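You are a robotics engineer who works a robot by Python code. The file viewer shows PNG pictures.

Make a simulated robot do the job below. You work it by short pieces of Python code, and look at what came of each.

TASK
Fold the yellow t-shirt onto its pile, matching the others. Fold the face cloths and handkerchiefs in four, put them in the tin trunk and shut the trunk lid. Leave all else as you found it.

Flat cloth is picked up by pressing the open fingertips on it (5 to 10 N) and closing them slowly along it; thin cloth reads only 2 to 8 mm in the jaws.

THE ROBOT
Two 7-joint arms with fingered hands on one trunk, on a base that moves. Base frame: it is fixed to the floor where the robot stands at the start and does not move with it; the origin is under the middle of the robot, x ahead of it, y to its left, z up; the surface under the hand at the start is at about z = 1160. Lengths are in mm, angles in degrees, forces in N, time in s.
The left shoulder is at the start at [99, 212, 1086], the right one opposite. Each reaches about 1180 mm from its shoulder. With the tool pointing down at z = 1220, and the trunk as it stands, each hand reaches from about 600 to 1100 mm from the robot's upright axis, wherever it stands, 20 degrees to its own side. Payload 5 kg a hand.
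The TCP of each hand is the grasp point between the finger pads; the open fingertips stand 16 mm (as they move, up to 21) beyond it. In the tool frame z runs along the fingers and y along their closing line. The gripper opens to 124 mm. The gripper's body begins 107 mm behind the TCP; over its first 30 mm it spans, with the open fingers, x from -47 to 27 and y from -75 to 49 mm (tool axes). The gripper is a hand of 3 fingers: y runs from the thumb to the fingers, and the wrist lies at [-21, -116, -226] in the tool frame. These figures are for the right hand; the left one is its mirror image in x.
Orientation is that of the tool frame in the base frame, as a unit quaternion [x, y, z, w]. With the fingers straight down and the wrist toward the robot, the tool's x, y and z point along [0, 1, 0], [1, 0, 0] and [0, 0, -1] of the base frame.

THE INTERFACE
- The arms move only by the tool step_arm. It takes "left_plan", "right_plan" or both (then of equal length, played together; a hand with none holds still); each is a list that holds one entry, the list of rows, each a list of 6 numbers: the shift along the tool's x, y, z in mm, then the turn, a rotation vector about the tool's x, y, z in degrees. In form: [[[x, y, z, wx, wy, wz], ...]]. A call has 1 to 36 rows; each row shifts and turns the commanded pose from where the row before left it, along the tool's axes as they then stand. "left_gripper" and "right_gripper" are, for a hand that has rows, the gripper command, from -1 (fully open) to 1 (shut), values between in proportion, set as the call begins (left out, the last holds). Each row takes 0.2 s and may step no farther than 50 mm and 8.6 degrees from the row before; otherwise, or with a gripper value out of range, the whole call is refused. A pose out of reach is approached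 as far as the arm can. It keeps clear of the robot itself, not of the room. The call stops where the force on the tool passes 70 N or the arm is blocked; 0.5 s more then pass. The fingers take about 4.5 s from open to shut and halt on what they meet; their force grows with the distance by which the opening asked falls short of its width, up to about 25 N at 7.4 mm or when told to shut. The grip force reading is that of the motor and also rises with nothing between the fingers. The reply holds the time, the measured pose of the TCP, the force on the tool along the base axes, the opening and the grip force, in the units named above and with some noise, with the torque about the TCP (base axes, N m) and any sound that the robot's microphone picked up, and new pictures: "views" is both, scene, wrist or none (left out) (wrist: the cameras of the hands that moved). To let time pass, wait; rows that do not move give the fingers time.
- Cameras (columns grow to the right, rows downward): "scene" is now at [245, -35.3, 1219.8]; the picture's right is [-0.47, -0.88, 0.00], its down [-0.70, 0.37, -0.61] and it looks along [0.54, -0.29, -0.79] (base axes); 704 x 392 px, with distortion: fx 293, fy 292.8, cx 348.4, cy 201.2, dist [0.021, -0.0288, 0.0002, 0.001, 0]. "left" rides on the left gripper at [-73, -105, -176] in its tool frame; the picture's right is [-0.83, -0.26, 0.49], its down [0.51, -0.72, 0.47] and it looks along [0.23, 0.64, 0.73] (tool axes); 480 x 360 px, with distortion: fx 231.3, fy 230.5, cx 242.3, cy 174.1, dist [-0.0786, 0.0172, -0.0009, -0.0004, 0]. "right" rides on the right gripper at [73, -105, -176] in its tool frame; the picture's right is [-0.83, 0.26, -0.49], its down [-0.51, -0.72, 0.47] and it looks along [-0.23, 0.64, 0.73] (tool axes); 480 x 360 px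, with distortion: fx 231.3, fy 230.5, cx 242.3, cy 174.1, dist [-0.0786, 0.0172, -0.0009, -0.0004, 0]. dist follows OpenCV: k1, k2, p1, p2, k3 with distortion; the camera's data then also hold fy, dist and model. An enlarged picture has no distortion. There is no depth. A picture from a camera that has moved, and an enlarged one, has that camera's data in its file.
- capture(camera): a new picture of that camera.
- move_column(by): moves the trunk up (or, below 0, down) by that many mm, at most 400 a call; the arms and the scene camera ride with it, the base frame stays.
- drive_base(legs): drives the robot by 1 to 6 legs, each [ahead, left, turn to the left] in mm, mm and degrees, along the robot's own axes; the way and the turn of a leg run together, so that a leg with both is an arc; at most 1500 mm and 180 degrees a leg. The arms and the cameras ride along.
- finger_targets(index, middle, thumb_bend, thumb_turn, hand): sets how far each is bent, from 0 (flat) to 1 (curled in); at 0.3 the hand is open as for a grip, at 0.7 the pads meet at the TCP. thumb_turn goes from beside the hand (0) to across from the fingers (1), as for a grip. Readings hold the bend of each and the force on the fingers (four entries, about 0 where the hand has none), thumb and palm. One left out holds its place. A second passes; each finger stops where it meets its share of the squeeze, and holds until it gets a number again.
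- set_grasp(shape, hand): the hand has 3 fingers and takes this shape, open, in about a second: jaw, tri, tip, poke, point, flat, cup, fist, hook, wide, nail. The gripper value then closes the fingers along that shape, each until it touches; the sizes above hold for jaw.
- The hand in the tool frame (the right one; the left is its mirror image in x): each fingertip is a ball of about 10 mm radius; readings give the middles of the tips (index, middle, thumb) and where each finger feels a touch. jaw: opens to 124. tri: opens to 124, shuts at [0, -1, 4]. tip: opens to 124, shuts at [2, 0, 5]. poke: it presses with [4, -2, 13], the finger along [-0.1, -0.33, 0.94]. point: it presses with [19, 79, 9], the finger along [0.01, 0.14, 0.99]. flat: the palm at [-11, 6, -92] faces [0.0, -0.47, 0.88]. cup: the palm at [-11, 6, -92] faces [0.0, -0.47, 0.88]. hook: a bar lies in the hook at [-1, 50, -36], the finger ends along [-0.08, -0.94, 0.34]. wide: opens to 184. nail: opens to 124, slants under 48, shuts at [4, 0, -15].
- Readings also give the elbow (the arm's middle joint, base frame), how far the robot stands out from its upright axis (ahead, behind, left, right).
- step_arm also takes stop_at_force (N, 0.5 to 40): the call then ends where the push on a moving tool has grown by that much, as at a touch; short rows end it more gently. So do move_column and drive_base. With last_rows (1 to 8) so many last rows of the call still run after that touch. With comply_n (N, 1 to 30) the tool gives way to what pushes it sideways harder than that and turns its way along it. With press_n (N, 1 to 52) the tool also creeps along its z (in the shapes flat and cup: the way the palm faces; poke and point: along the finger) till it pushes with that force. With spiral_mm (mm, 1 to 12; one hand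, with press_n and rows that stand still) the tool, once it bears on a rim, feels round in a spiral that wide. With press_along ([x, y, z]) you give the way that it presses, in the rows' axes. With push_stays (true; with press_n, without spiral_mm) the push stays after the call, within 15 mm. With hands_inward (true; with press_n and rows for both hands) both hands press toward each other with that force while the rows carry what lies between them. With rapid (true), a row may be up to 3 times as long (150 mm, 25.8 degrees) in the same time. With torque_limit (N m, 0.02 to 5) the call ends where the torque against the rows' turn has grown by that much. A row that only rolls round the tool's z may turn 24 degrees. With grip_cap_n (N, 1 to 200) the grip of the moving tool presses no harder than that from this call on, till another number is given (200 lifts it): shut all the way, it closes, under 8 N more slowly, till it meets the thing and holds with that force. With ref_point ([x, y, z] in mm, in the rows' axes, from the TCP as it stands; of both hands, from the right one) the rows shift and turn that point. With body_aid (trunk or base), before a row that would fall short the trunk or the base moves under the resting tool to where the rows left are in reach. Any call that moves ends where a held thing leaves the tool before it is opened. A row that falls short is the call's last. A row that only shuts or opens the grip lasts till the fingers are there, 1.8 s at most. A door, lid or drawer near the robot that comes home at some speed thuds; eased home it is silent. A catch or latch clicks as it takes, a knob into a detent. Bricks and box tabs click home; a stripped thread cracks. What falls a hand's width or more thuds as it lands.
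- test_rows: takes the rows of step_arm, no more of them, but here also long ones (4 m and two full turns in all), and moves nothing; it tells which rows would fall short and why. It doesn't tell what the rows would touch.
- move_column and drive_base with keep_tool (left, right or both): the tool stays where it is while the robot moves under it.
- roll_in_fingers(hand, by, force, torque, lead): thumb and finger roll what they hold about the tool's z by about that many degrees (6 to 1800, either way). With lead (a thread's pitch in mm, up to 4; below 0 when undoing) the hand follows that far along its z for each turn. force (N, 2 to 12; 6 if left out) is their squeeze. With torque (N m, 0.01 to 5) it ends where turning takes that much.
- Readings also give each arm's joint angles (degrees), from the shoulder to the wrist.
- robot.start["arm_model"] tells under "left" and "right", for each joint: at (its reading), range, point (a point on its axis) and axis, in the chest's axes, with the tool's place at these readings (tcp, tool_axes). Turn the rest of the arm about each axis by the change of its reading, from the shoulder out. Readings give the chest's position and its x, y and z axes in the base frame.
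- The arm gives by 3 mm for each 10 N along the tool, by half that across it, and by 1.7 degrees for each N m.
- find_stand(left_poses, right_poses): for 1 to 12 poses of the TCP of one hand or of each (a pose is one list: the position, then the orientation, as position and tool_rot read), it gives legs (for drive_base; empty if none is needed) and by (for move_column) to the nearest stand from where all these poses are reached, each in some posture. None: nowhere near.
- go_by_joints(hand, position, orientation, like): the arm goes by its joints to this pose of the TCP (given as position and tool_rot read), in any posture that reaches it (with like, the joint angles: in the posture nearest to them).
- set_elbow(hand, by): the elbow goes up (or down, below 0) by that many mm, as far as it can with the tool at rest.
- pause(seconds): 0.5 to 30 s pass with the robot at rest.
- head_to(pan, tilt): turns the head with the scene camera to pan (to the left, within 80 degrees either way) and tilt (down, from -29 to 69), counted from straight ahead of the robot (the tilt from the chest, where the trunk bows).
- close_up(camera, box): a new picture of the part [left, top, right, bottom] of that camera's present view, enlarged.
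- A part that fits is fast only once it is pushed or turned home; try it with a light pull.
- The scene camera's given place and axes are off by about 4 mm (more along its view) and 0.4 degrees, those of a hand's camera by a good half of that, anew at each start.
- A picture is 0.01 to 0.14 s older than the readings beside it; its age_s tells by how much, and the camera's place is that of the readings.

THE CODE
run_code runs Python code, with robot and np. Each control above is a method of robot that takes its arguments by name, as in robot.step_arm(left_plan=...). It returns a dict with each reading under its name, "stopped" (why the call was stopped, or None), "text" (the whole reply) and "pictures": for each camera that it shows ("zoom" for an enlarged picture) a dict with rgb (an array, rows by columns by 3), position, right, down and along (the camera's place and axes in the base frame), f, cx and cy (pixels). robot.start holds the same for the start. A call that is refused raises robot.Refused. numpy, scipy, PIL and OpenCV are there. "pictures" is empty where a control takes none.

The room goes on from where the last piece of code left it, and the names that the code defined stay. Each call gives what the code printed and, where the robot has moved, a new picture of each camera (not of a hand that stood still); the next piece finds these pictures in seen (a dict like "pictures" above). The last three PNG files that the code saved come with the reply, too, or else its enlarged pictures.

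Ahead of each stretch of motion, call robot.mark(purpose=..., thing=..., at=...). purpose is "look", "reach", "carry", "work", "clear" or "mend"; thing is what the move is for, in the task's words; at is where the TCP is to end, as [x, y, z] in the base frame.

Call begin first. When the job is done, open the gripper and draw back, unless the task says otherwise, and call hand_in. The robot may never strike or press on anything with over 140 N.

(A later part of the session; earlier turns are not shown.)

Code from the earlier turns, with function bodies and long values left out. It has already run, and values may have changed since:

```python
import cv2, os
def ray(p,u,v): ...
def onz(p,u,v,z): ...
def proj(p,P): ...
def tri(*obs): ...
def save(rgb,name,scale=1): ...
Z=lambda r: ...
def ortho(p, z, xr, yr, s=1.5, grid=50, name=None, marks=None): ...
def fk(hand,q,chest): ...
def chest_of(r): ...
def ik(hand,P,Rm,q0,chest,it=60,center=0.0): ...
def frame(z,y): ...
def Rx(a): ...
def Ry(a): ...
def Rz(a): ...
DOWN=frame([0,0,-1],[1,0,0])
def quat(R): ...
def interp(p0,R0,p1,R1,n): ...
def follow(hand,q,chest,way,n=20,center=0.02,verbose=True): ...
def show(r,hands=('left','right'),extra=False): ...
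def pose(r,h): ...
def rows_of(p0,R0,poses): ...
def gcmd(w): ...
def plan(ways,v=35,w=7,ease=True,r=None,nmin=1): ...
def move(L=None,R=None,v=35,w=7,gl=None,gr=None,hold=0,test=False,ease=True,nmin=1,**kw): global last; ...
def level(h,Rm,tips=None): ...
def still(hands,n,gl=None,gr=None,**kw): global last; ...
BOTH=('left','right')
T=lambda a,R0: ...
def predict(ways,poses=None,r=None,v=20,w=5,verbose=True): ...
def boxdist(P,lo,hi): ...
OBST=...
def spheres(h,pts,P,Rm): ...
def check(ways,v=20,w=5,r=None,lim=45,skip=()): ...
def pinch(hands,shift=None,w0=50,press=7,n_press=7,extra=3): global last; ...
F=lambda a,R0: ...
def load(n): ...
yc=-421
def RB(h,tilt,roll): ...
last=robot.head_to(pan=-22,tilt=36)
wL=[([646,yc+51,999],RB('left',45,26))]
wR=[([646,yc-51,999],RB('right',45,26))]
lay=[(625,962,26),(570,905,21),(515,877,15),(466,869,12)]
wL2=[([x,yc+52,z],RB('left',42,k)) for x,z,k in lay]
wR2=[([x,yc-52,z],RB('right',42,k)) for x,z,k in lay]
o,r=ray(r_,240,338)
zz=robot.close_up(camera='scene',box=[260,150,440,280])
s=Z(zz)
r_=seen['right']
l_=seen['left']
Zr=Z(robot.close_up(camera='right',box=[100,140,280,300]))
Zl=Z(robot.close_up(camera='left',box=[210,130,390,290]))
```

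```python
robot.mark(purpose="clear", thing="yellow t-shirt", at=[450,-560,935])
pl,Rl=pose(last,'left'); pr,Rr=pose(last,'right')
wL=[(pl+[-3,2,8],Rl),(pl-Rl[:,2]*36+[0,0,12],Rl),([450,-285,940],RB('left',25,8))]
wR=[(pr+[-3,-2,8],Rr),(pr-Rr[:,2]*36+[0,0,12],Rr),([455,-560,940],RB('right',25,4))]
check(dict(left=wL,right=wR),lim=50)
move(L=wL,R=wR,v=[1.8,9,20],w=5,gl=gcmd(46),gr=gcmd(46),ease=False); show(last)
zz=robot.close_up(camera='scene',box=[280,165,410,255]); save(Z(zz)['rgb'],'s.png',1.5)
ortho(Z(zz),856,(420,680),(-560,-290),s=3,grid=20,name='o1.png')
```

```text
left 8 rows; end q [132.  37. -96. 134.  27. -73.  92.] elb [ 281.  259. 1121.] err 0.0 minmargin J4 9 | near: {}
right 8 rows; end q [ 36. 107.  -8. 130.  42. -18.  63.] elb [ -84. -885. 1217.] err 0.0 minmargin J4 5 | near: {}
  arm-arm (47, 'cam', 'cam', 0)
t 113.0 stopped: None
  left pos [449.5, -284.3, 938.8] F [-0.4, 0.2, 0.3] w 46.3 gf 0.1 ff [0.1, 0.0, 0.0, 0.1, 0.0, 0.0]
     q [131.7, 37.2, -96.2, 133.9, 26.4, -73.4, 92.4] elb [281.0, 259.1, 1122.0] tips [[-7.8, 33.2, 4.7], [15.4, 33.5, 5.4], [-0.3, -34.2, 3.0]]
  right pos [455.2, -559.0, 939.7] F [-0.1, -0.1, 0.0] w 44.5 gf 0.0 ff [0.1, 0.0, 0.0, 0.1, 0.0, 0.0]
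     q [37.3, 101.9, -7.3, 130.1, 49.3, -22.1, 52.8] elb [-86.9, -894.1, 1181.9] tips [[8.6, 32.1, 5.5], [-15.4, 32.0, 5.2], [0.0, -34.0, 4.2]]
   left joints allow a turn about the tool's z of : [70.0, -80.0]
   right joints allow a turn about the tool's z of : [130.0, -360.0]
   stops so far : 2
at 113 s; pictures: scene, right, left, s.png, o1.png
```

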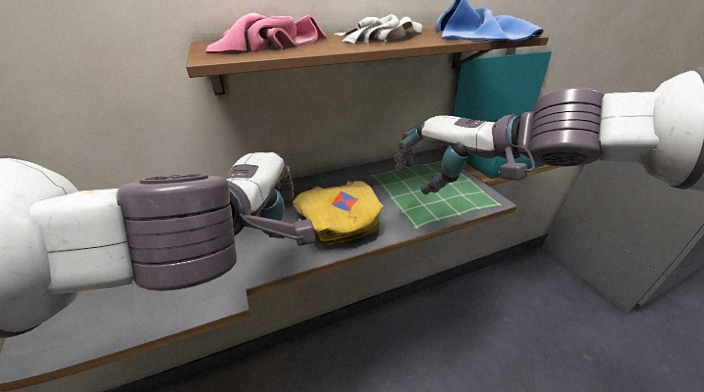

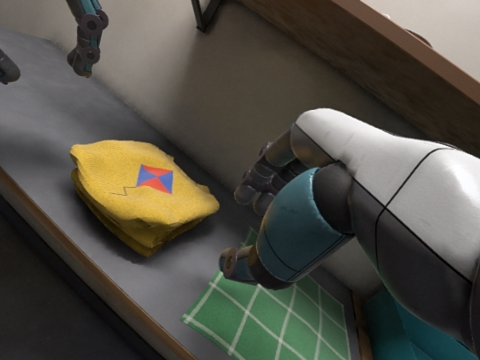

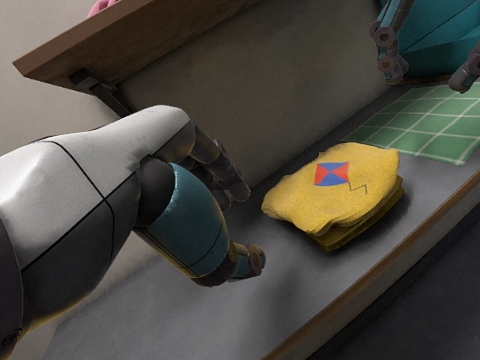

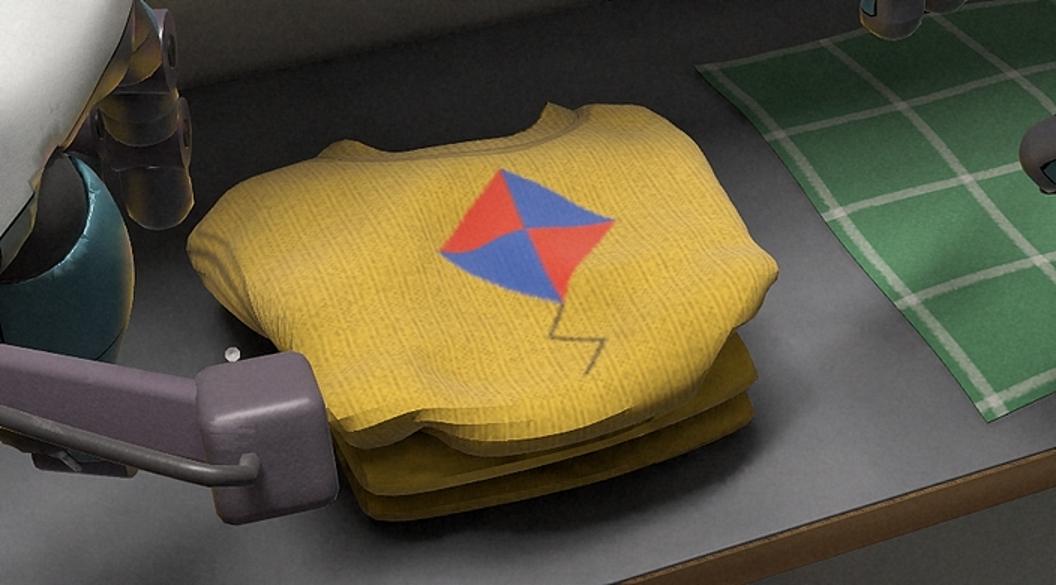

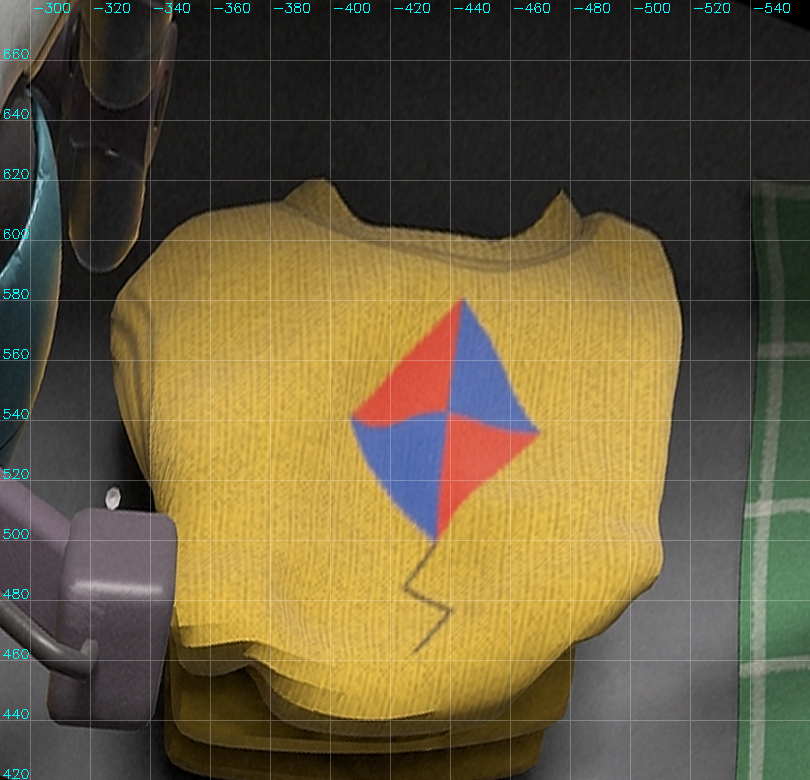

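```python
Zs=Z(zz)
Zr=Z(robot.close_up(camera='right',box=[55,120,235,270])); save(Zr['rgb'],'r.png',2.5)
Zl=Z(robot.close_up(camera='left',box=[250,125,420,265])); save(Zl['rgb'],'l.png',2.5)
def ymask(p):
    hsv=cv2.cvtColor(np.ascontiguousarray(p['rgb']).astype(np.uint8),cv2.COLOR_RGB2HSV)
    m=((hsv[...,0]>15)&(hsv[...,0]<32)&(hsv[...,1]>130)&(hsv[...,2]>25))|((hsv[...,1]>110)&(hsv[...,2]>110)&((hsv[...,0]<10)|(hsv[...,0]>100)))
    return cv2.morphologyEx(m.astype(np.uint8),cv2.MORPH_CLOSE,np.ones((7,7)))
def carve(views,maskf,xr,yr,zr,st=2):
    X,Y,Zz=np.meshgrid(np.arange(*xr,st),np.arange(*yr,st),np.arange(*zr,st),indexing='ij'); P=np.stack([X.ravel(),Y.ravel(),Zz.ravel()],1).astype(float)
    keep=np.ones(len(P),bool)
    for p in views:
        m=maskf(p); uv=proj(p,P).round().astype(int); ins=(uv[:,0]>=0)&(uv[:,0]<m.shape[1])&(uv[:,1]>=0)&(uv[:,1]<m.shape[0])
        k=np.zeros(len(P),bool); k[ins]=m[uv[ins,1],uv[ins,0]]>0; keep&=k
    return P[keep]
V=carve([Zs,Zr,Zl],ymask,(420,680),(-560,-290),(830,910))
for x in range(440,650,15):
    q=V[np.abs(V[:,0]-x)<2]
    if len(q): print(x,'y',q[:,1].max(),q[:,1].min(),'w',q[:,1].max()-q[:,1].min(),'top',q[:,2].max())
```

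```text
440 y -368.0 -464.0 w 96.0 top 908.0
455 y -350.0 -480.0 w 130.0 top 908.0
470 y -346.0 -494.0 w 148.0 top 908.0
485 y -346.0 -506.0 w 160.0 top 908.0
500 y -342.0 -512.0 w 170.0 top 908.0
515 y -340.0 -512.0 w 172.0 top 908.0
530 y -336.0 -514.0 w 178.0 top 900.0
545 y -334.0 -514.0 w 180.0 top 892.0
560 y -332.0 -516.0 w 184.0 top 884.0
575 y -332.0 -518.0 w 186.0 top 876.0
590 y -332.0 -516.0 w 184.0 top 866.0
605 y -332.0 -516.0 w 184.0 top 860.0
620 y -338.0 -514.0 w 176.0 top 850.0
635 y -338.0 -504.0 w 166.0 top 840.0
at 113 s; pictures: r.png, l.png
```

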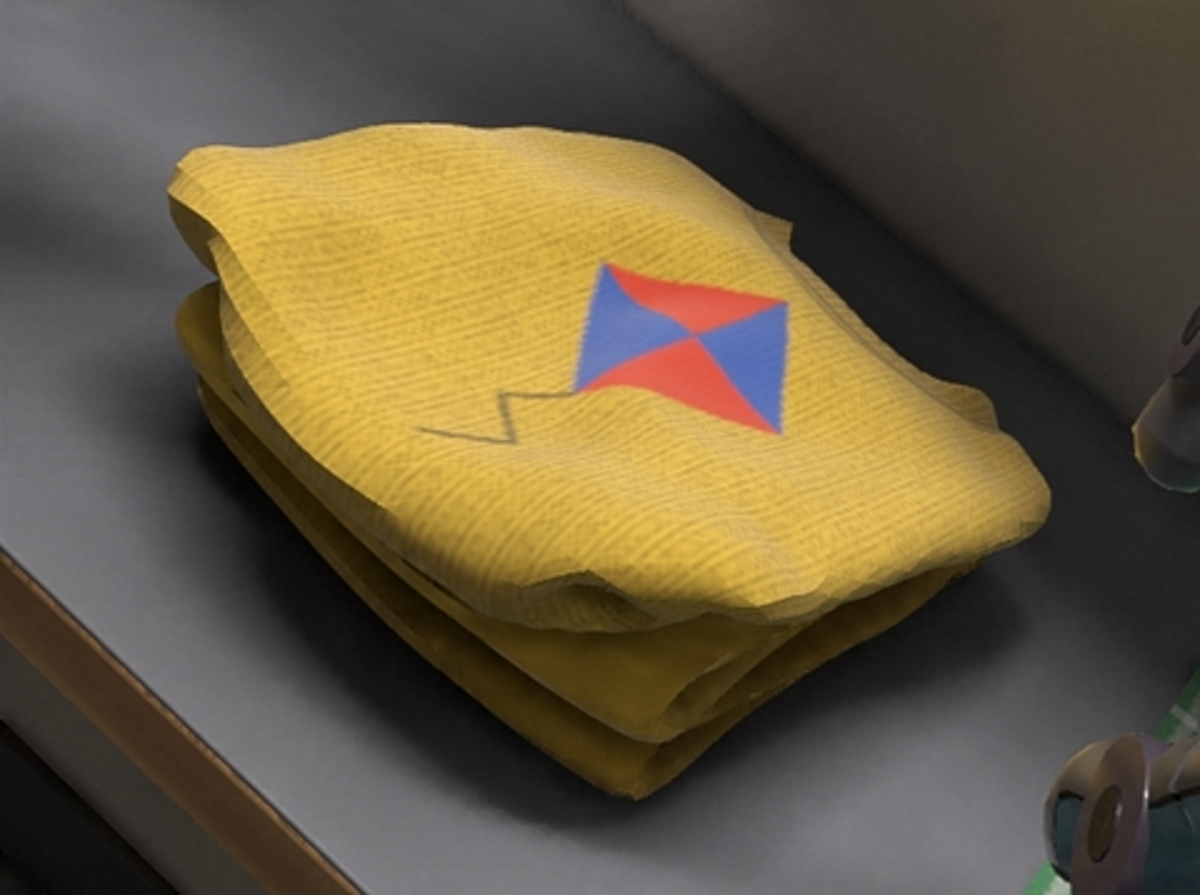

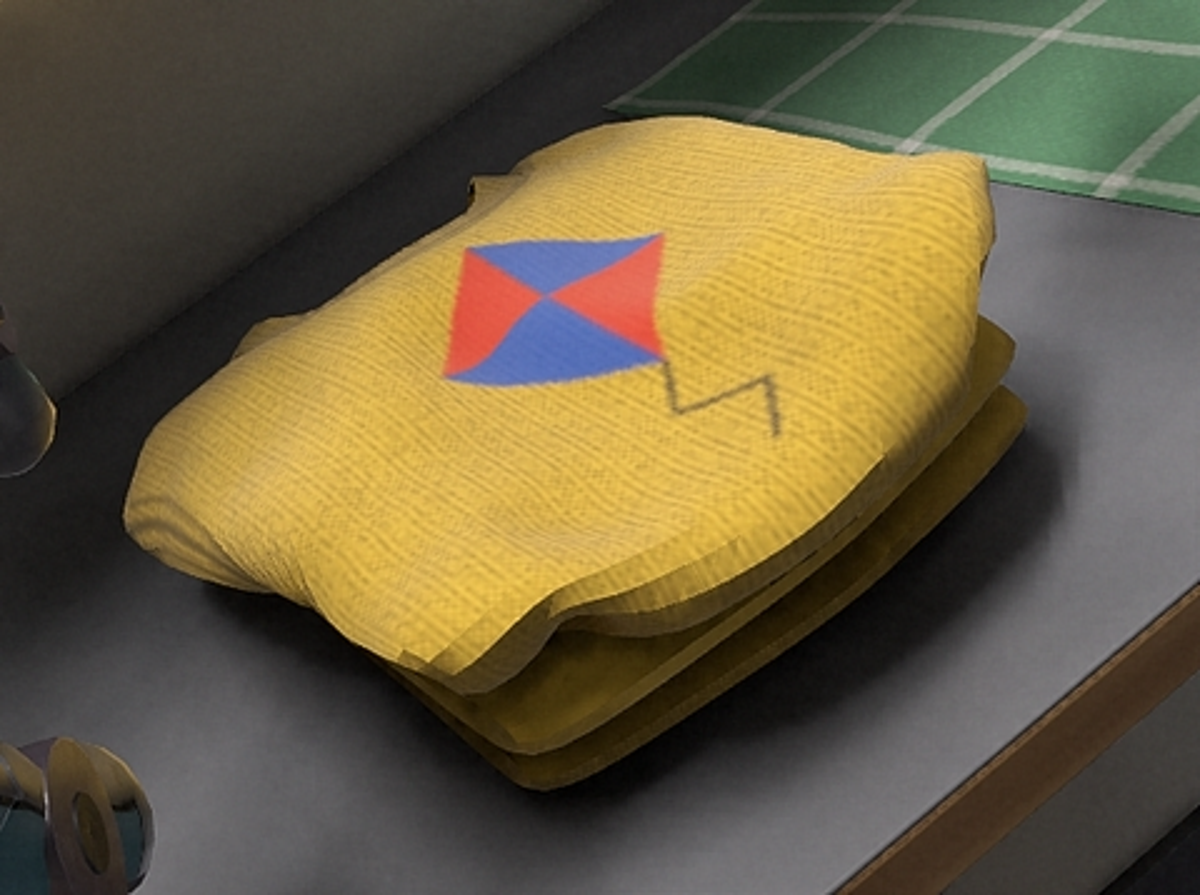

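```python
def tips_base(h,P,Rm,r=None): return np.array((r or last)[h+'_fingertips'])@Rm.T+np.array(P,float)
RtL=Rx(-20)@Rz(7)@Ry(-3)@DOWN; RtR=Rx(20)@Rz(-7)@Ry(-3)@DOWN
RtL=level('left',RtL,np.array(last['left_fingertips'])[[0,0,2]]); RtR=level('right',RtR,np.array(last['right_fingertips'])[[0,0,2]])
oL=tips_base('left',[0,0,0],RtL); oR=tips_base('right',[0,0,0],RtR); print(oL,oR)
mL=oL[[0,2]].mean(0); mR=oR[[0,2]].mean(0)
wL=[(np.array([555,-300,885])-mL,RtL),(np.array([562,-312,848])-mL,RtL),(np.array([562,-347,849])-mL,RtL)]
wR=[(np.array([555,-548,890])-mR,RtR),(np.array([562,-536,854])-mR,RtR),(np.array([562,-498,853])-mR,RtR)]
check(dict(left=wL,right=wR),lim=50)
move(L=wL,R=wR,v=[20,12,6],w=6,test=True);
```

```text
[[ 34.   -4.7  -2.2]
 [ 31.5  16.7 -10.8]
 [-33.8  -5.6  -2.2]] [[ 33.    6.   -3.1]
 [ 30.  -16.5 -10.9]
 [-33.7   5.5  -3.1]]
left 13 rows; end q [125.  25. -92. 105.  50. -71. 101.] elb [ 328.  169. 1074.] err 0.0 minmargin J4 12 | near: {'shelf': (48, 'wrist', 7)}
right 13 rows; end q [ -6. 131.  21. 110.  77. -20.  79.] elb [ 121. -778. 1303.] err 0.0 minmargin J4 15 | near: {'shelf': (43, 'wrist', 7)}
  arm-arm (68, 'cam', 'cam', 12)
19 rows; every row is in reach
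left fingertips at the last pose, as now bent (base frame): [[595.0, -348.0, 849.0], [592.0, -327.0, 841.0], [528.0, -348.0, 849.0]]
right fingertips at the last pose, as now bent (base frame): [[595.0, -499.0, 854.0], [592.0, -522.0, 846.0], [529.0, -499.0, 854.0]]
at 113 s; pictures: scene
```

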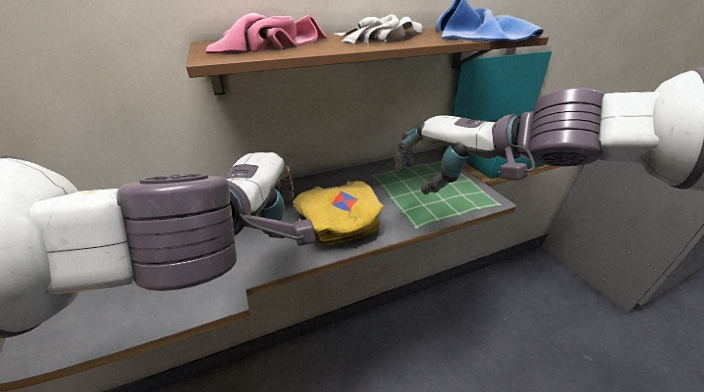

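```python
robot.mark(purpose="mend", thing="yellow t-shirt", at=[562,-503,856])
last=robot.set_elbow(hand='right',by=-230); show(last,['right'])
check(dict(left=wL,right=wR),lim=50)
move(L=wL,R=wR,v=[20,12,5],w=6); show(last)
zz=robot.close_up(camera='scene',box=[280,165,410,255]); save(Z(zz)['rgb'],'s.png',1.5)
```

```text
t 116.4 stopped: None
  right pos [454.2, -559.6, 940.0] F [-0.2, 0.1, -0.5] w 44.5 gf 0.0 ff [0.0, 0.1, 0.1, 0.1, 0.1, 0.0]
     q [78.6, 91.6, -41.8, 130.1, 59.7, -31.6, 36.5] elb [-92.8, -904.3, 1093.8] tips [[8.6, 32.1, 5.5], [-15.4, 32.0, 5.2], [0.0, -34.0, 4.2]]
   right hand out of reach, approached as far as the arm can : row 1
   stops so far : 2
left 13 rows; end q [125.  25. -92. 105.  51. -71. 101.] elb [ 329.  169. 1073.] err 0.0 minmargin J4 12 | near: {'shelf': (48, 'wrist', 7)}
right 13 rows; end q [ 88.  62. -44. 111.  62. -69.  54.] elb [  92. -833.  949.] err 0.0 minmargin J4 15 | near: {'shelf': (43, 'wrist', 8)}
  arm-arm (68, 'cam', 'cam', 12)
t 121.8 stopped: None
  left pos [561.1, -342.5, 851.4] F [-0.1, 0.7, 0.0] w 46.8 gf 0.0 ff [0.0, 0.1, 0.0, 0.0, 0.2, 0.0]
     q [124.8, 25.1, -91.5, 105.5, 50.6, -71.3, 101.2] elb [328.9, 169.1, 1071.9] tips [[-8.5, 33.2, 4.7], [15.4, 33.5, 5.4], [0.2, -32.5, 3.3]]
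  right pos [563.4, -505.1, 855.6] F [-0.1, -0.3, 0.6] w 44.5 gf 0.0 ff [0.0, 0.1, 0.1, 0.0, 0.2, 0.0]
     q [87.7, 61.5, -43.7, 110.4, 62.1, -68.9, 54.2] elb [91.9, -833.0, 948.0] tips [[8.6, 32.1, 5.5], [-15.4, 32.0, 5.2], [0.0, -34.0, 4.2]]
   left joints allow a turn about the tool's z of : [60.0, -100.0]
   right joints allow a turn about the tool's z of : [130.0, -210.0]
   stops so far : 2
at 122 s; pictures: scene, right, left, s.png
```

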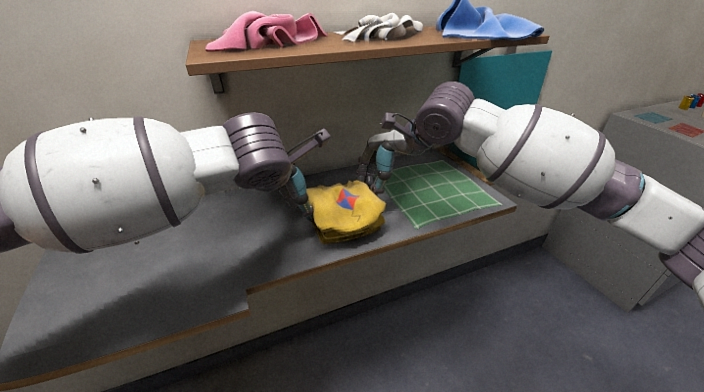

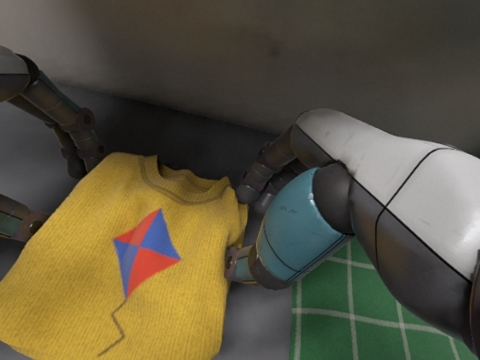

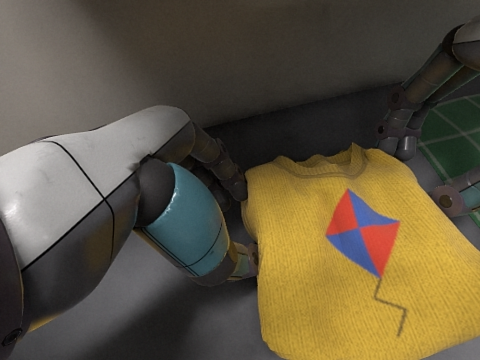

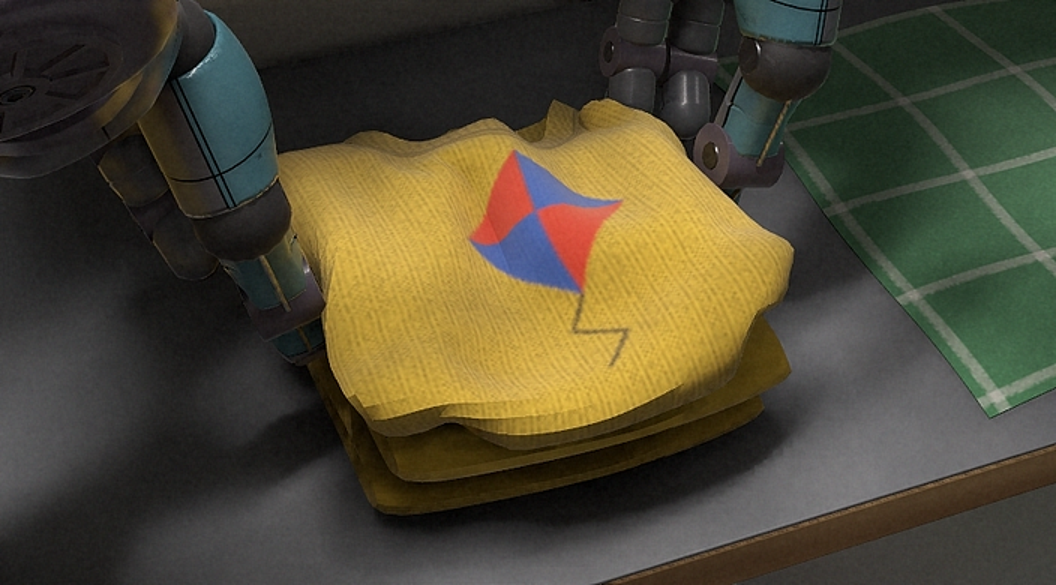

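```python
robot.mark(purpose="clear", thing="yellow t-shirt", at=[520,-575,890])
pl,Rl=pose(last,'left'); pr,Rr=pose(last,'right')
wL=[(pl+[0,32,3],Rl),([520,-272,892],Ry(-10)@Rl)]
wR=[(pr+[0,-32,3],Rr),([520,-575,892],Ry(-10)@Rr)]
check(dict(left=wL,right=wR),lim=50)
move(L=wL,R=wR,v=[8,18],w=5); show(last)
Zs=Z(robot.close_up(camera='scene',box=[280,165,410,255])); save(Zs['rgb'],'s.png',1.5)
```

```text
left 6 rows; end q [127.  36. -92. 121.  41. -74. 106.] elb [ 291.  247. 1086.] err 0.0 minmargin J4 23 | near: {}
right 6 rows; end q [ 80.  77. -38. 118.  64. -54.  54.] elb [ -10. -885. 1007.] err 0.0 minmargin J4 26 | near: {}
  arm-arm (90, 'cam', 'cam', 0)
t 124.4 stopped: None
  left pos [519.9, -272.7, 891.5] F [-0.4, 0.0, -0.3] w 46.0 gf 0.1 ff [0.0, 0.0, 0.1, 0.1, 0.0, 0.0]
     q [126.7, 35.5, -91.6, 120.8, 40.9, -74.0, 106.1] elb [291.1, 247.1, 1084.1] tips [[-8.6, 32.2, 4.5], [15.4, 33.5, 5.4], [-0.2, -33.9, 3.1]]
  right pos [519.9, -575.6, 891.6] F [-0.5, -0.1, 0.0] w 44.2 gf 0.1 ff [0.1, 0.0, 0.0, 0.0, 0.0, 0.0]
     q [79.9, 77.1, -39.0, 118.1, 63.7, -53.0, 54.4] elb [-11.1, -885.9, 1009.0] tips [[8.6, 32.1, 5.5], [-15.4, 32.0, 5.2], [0.0, -34.0, 4.2]]
   left joints allow a turn about the tool's z of : [60.0, -80.0]
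   right joints allow a turn about the tool's z of : [130.0, -210.0]
   stops so far : 2
at 124 s; pictures: scene, right, left, s.png
```

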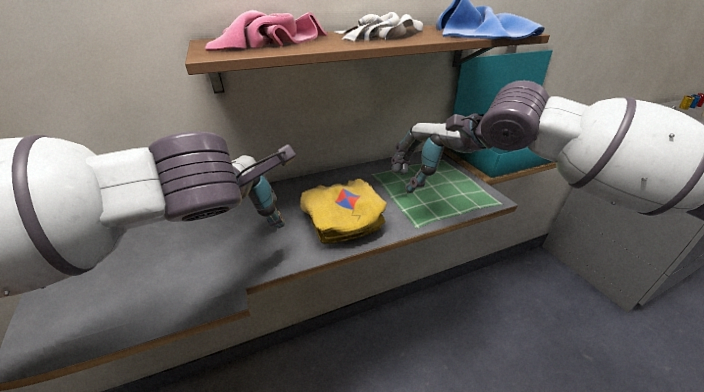

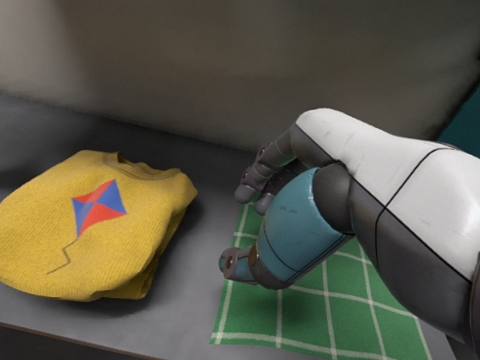

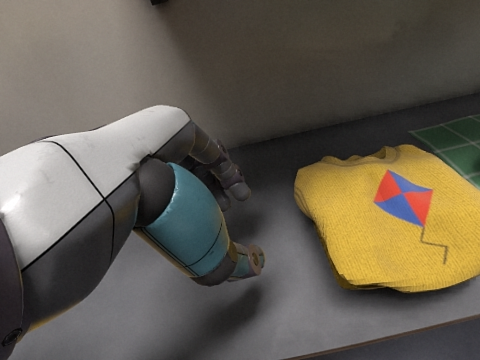

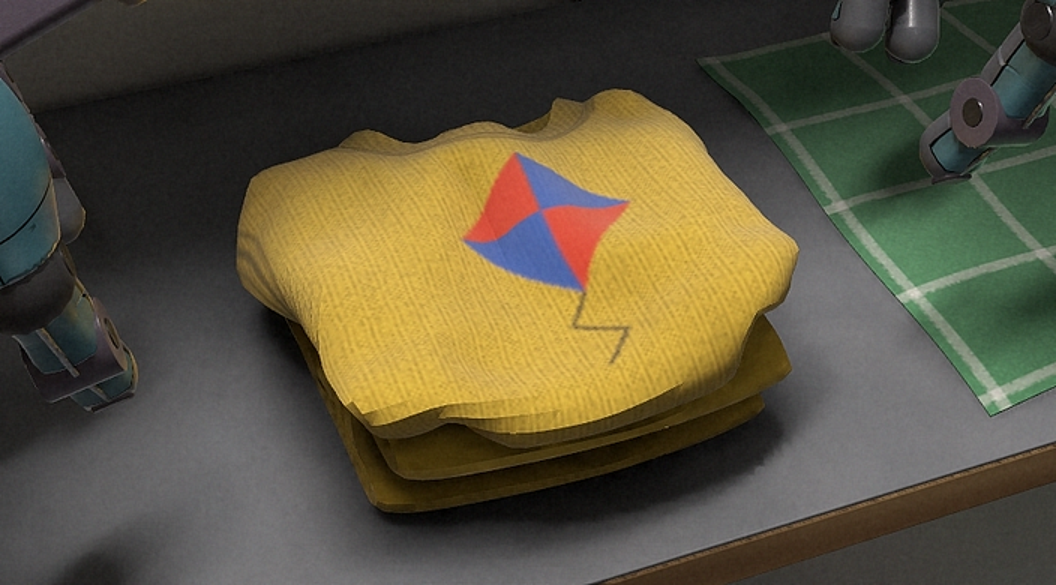

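```python
r_=seen['right']; l_=seen['left']
def carve(views,maskf,xr,yr,zr,st=2):
    X,Y,Zz=np.meshgrid(np.arange(*xr,st),np.arange(*yr,st),np.arange(*zr,st),indexing='ij'); P=np.stack([X.ravel(),Y.ravel(),Zz.ravel()],1).astype(float)
    keep=np.ones(len(P),bool)
    for p in views:
        m=maskf(p); uv=proj(p,P).round().astype(int); ins=(uv[:,0]>=0)&(uv[:,0]<m.shape[1])&(uv[:,1]>=0)&(uv[:,1]<m.shape[0])
        k=np.ones(len(P),bool); k[ins]=m[uv[ins,1],uv[ins,0]]>0; keep&=k
    return P[keep]
V=carve([Zs,r_,l_],ymask,(420,680),(-560,-290),(842,890))
for x in range(440,650,15):
    q=V[np.abs(V[:,0]-x)<2]
    if len(q): print(x,'y',q[:,1].max(),q[:,1].min(),'w',q[:,1].max()-q[:,1].min())
print('kite',tri((Zs,541/1.5,210/1.5),(r_,97,203),(l_,404,195)))
print('kite top',tri((Zs,516/1.5,153/1.5),(r_,114,179),(l_,389,170)))
Zg=Z(robot.close_up(camera='scene',box=[360,140,540,240])); save(Zg['rgb'],'s.png',1.5)
ortho(Zg,801,(400,780),(-900,-490),s=2.4,grid=20,name='o1.png')
Zt=Z(robot.close_up(camera='scene',box=[430,25,570,105])); save(Zt['rgb'],'t.png',1.5)
```

```text
440 y -370.0 -484.0 w 114.0
455 y -340.0 -496.0 w 156.0
470 y -340.0 -504.0 w 164.0
485 y -338.0 -510.0 w 172.0
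500 y -338.0 -510.0 w 172.0
515 y -336.0 -512.0 w 176.0
530 y -344.0 -514.0 w 170.0
545 y -342.0 -514.0 w 172.0
560 y -344.0 -516.0 w 172.0
575 y -344.0 -518.0 w 174.0
590 y -348.0 -514.0 w 166.0
605 y -352.0 -504.0 w 152.0
620 y -384.0 -490.0 w 106.0
kite (array([ 519.6, -434.7,  875.1]), [1.6, 2.0, 1.5])
kite top (array([ 550.1, -436.8,  879.6]), [1.4, 2.0, 2.3])
at 124 s; pictures: s.png, o1.png, t.png
```

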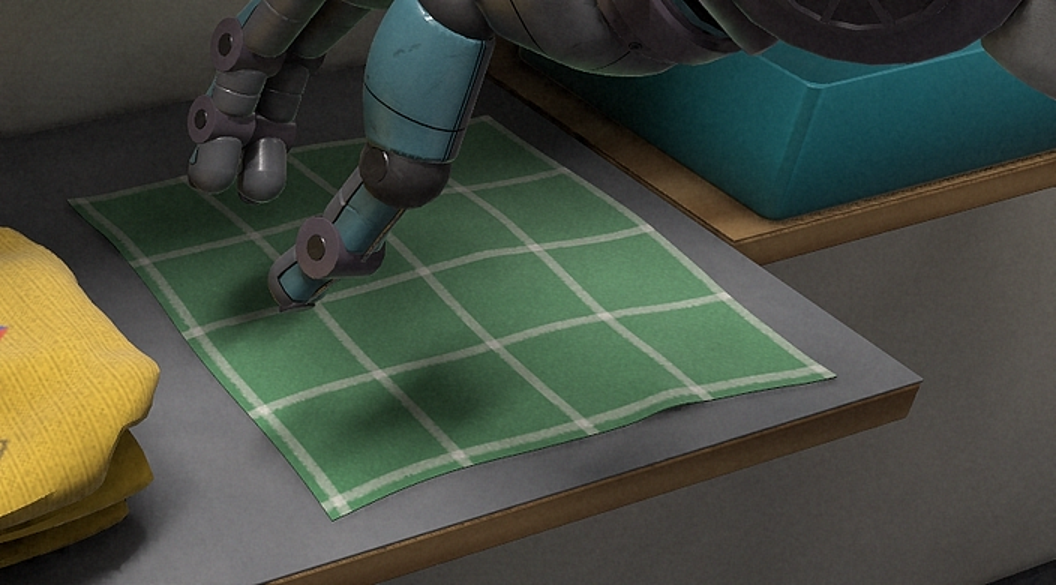

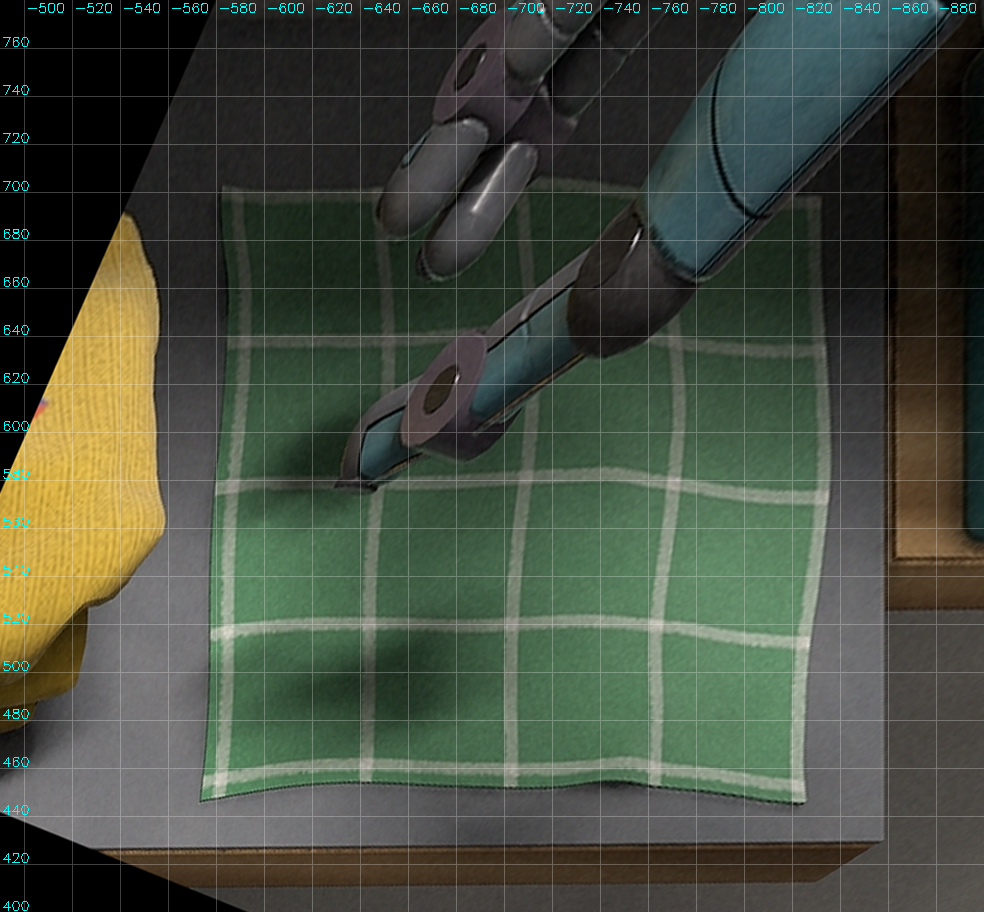

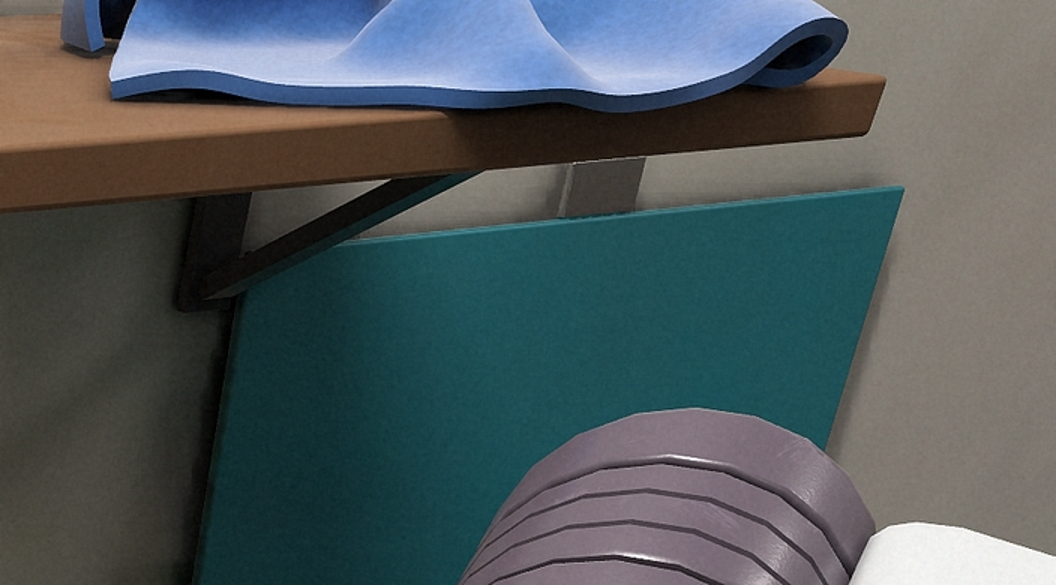

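```python
robot.mark(purpose="reach", thing="green handkerchief", at=[520,-575,892])
last=robot.move_column(by=270,keep_tool='both'); show(last,extra=True)
last=robot.head_to(pan=-38,tilt=38)
B1=last['pictures']['scene']; print(B1['position'],B1['along'])
save(B1['rgb'],'s.png',2)
```

```text
t 129.2 stopped: None
  left pos [519.4, -272.8, 889.4] F [-0.6, 0.0, -0.2] w 46.0 gf 0.0 ff [0.0, 0.0, 0.0, 0.0, 0.1, 0.0]
     q [89.0, 27.9, -109.2, 98.2, 18.1, -53.3, 118.1] elb [229.0, 192.1, 1251.1] tips [[-8.6, 32.2, 4.5], [15.4, 33.5, 5.4], [-0.2, -33.9, 3.1]]
  right pos [519.3, -575.0, 889.6] F [-0.1, 0.1, -0.2] w 44.2 gf 0.0 ff [0.1, 0.0, 0.1, 0.0, 0.1, 0.0]
     q [51.6, 63.0, -58.9, 95.8, 45.4, -30.4, 56.5] elb [-27.1, -837.0, 1183.0] tips [[8.6, 32.1, 5.5], [-15.4, 32.0, 5.2], [0.0, -34.0, 4.2]]
   stops so far : 2
  base [-217.7, -214.6, -0.1] chest [-216.7, -213.0, 1363.8] [0.9789, -0.0006, -0.2044] travel [-542.0, 21.0]
[ -94.  -266.6 1538.7] [ 0.6 -0.5 -0.6]
at 130 s; pictures: scene, s.png
```

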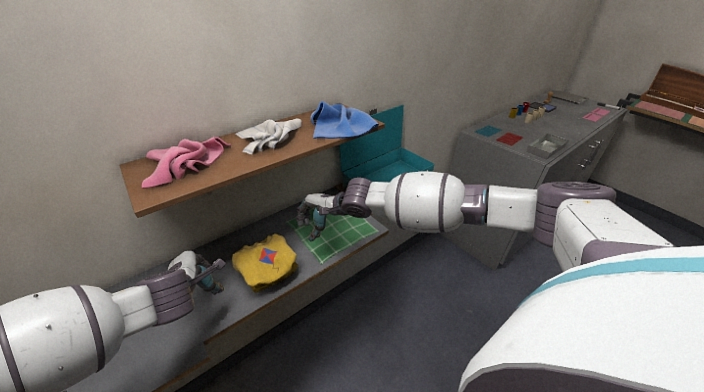

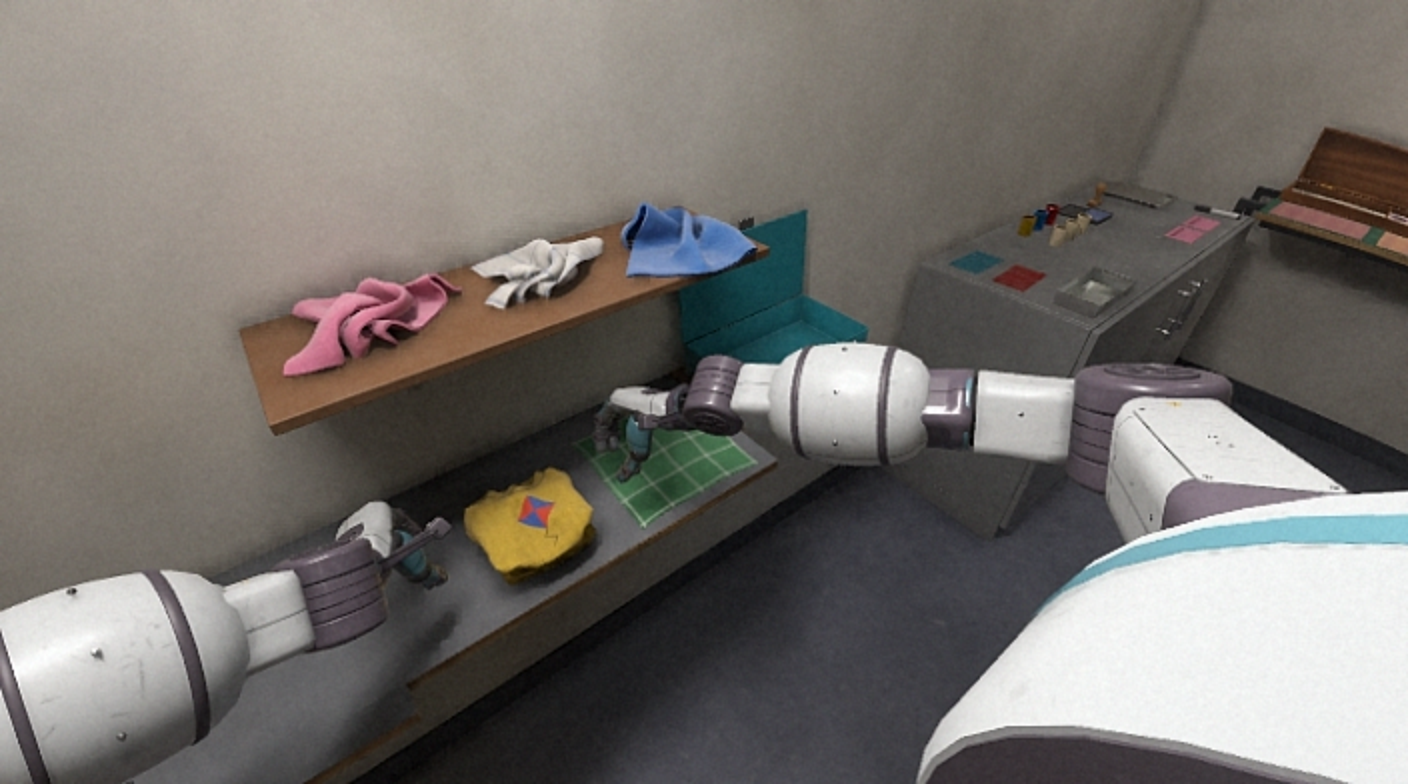

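```python
def fake(r,base=None,qs=None):
    f=dict(r)
    if base is not None:
        d=np.array([base[0]-r['robot x, y, heading'][0],base[1]-r['robot x, y, heading'][1],0]); f['chest position']=list(np.array(r['chest position'])+d); f['robot x, y, heading']=[base[0],base[1],0]
    if qs:
        for h,q in qs.items(): f[h+'_joint angles']=list(q)
    for h in BOTH:
        p,Rm,_,_=fk(h,f[h+'_joint angles'],chest_of(f)); f[h+'_position']=list(p); f[h+'_tool_rot']=quat(Rm)
    return f
def simdrive(r,pts_):
    f=r; b=np.array(r['robot x, y, heading'][:2]); keep={h:pose(r,h) for h in BOTH}; worst={}
    for t in pts_:
        t=np.array(t,float)
        for s in np.linspace(0,1,12)[1:]:
            bb=b+(t-b)*s; c=chest_of(fake(r,bb)); qs={}
            for h in BOTH:
                q,e,ea,pts=ik(h,*keep[h],f[h+'_joint angles'],c); qs[h]=q
                for cc,rad,n in spheres(h,pts,*keep[h]):
                    for o,(lo,hi) in OBST.items():
                        d=boxdist(cc,lo,hi)-rad
                        if d<worst.get((h,o),(70,))[0]: worst[(h,o)]=(round(d),n)
            f=fake(r,bb,qs)
        b=t; print(t,{h:qs[h].round() for h in BOTH})
    print(worst); return f
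def after(r,tr): return fake(r,None,{h:tr[h][-1][0] for h in tr})
# shelf's right end, bracket and lid from two views
S2=load('%s'%sorted(f for f in os.listdir('pics') if f.endswith('_scene.png'))[-1][:-4])
print('shelf right front',onz(Zt,885/1.5,79/1.5,1160),onz(B1,385,124,1160))
print('lid top right',tri((Zt,904/1.5,187/1.5),(B1,403,105.5)))
o,r=ray(Zt,205/1.5,298/1.5); print('strut foot',o+r*(760-o[0])/r[0])
f1=simdrive(last,[(10,-260),(10,-650)])
```

```text
shelf right front [ 537.7 -903.7 1160. ] [ 530.7 -901.3 1160. ]
lid top right (array([  757.4, -1232. ,  1081. ]), [0.7, 0.7])
strut foot [ 760.  -861.5 1063.1]
[  10. -260.] {'left': array([  83.,   39., -114.,  129.,    3.,  -75.,  127.]), 'right': array([ 23.,  80., -49., 127.,   8., -34.,  96.])}
[  10. -650.] {'left': array([  93.,   87., -123.,  123.,   -3.,  -24.,  112.]), 'right': array([ 35.,  29., -63., 126.,  -6., -79.,  83.])}
{}
at 130 s; pictures: none, as the robot has not moved
```

```python
OBST['shelf']=([527,-906,1137],[770,-200,1162]); OBST['bracketR']=([680,-882,1060],[770,-845,1140]); OBST['bracket']=([680,-255,1060],[770,-215,1140])
OBST['pile']=([445,-515,800],[628,-340,882]); OBST['trunk']=([545,-1240,800],[740,-880,885]); OBST['lid']=([735,-1240,885],[770,-880,1110])
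robot.mark(purpose="reach", thing="green handkerchief", at=[520,-575,890])
last=robot.drive_base(legs=[[228,-30,0],[0,-405,0]],keep_tool='both'); show(last,extra=True)
```

```text
t 144.0 stopped: None
  left pos [518.7, -276.4, 891.8] F [-0.5, 0.0, 0.0] w 46.0 gf 0.1 ff [0.0, 0.0, 0.1, 0.0, 0.0, 0.1]
     q [90.9, 86.9, -120.9, 123.4, -2.6, -24.6, 111.8] elb [81.1, 33.0, 1331.0] tips [[-8.6, 32.2, 4.5], [15.4, 33.5, 5.4], [-0.2, -33.9, 3.1]]
  right pos [520.7, -580.5, 891.7] F [0.0, -0.1, 0.0] w 44.2 gf 0.0 ff [0.0, 0.0, 0.0, 0.0, 0.0, 0.0]
     q [35.1, 29.0, -62.6, 126.4, -5.8, -79.6, 83.5] elb [225.9, -1070.1, 967.9] tips [[8.6, 32.1, 5.5], [-15.4, 32.0, 5.2], [0.0, -34.0, 4.2]]
   stops so far : 2
  base [11.3, -655.6, 0.4] chest [15.2, -655.7, 1363.6] [0.9788, 0.009, -0.2046] travel [-542.0, 21.0]
at 144 s; pictures: scene, right, left
```

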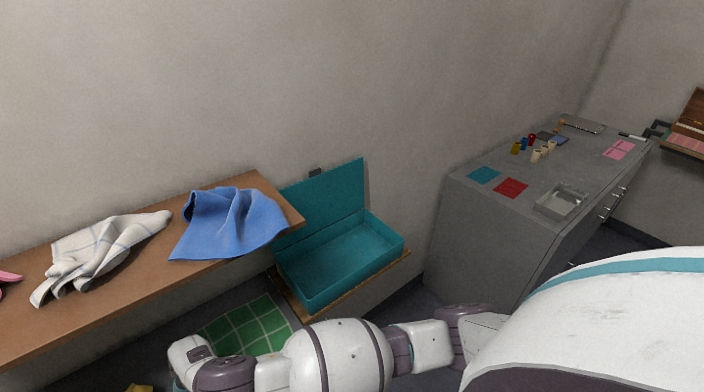

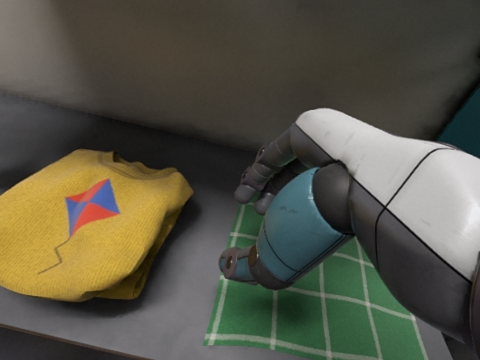

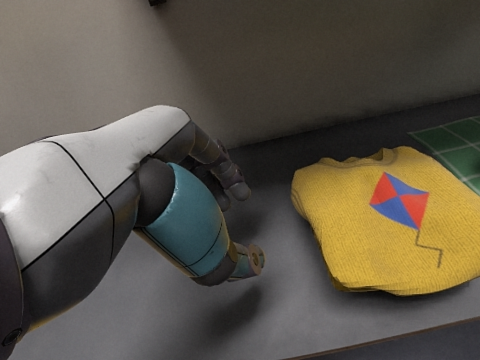

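```python
C1=seen['scene']; print(C1['position'])
TK=Z(robot.close_up(camera='scene',box=[255,145,425,335])); save(TK['rgb'],'t.png',2)
BL=Z(robot.close_up(camera='scene',box=[155,165,315,275])); save(BL['rgb'],'blue.png',1.6)
robot.mark(purpose="look", thing="green handkerchief", at=[520,-580,892])
last=robot.head_to(pan=-4,tilt=46)
C2=last['pictures']['scene']; print(C2['position'])
```

```text
[ 138.6 -708.1 1538.6]
[ 150.6 -660.3 1526.8]
at 145 s; pictures: scene, t.png, blue.png
```

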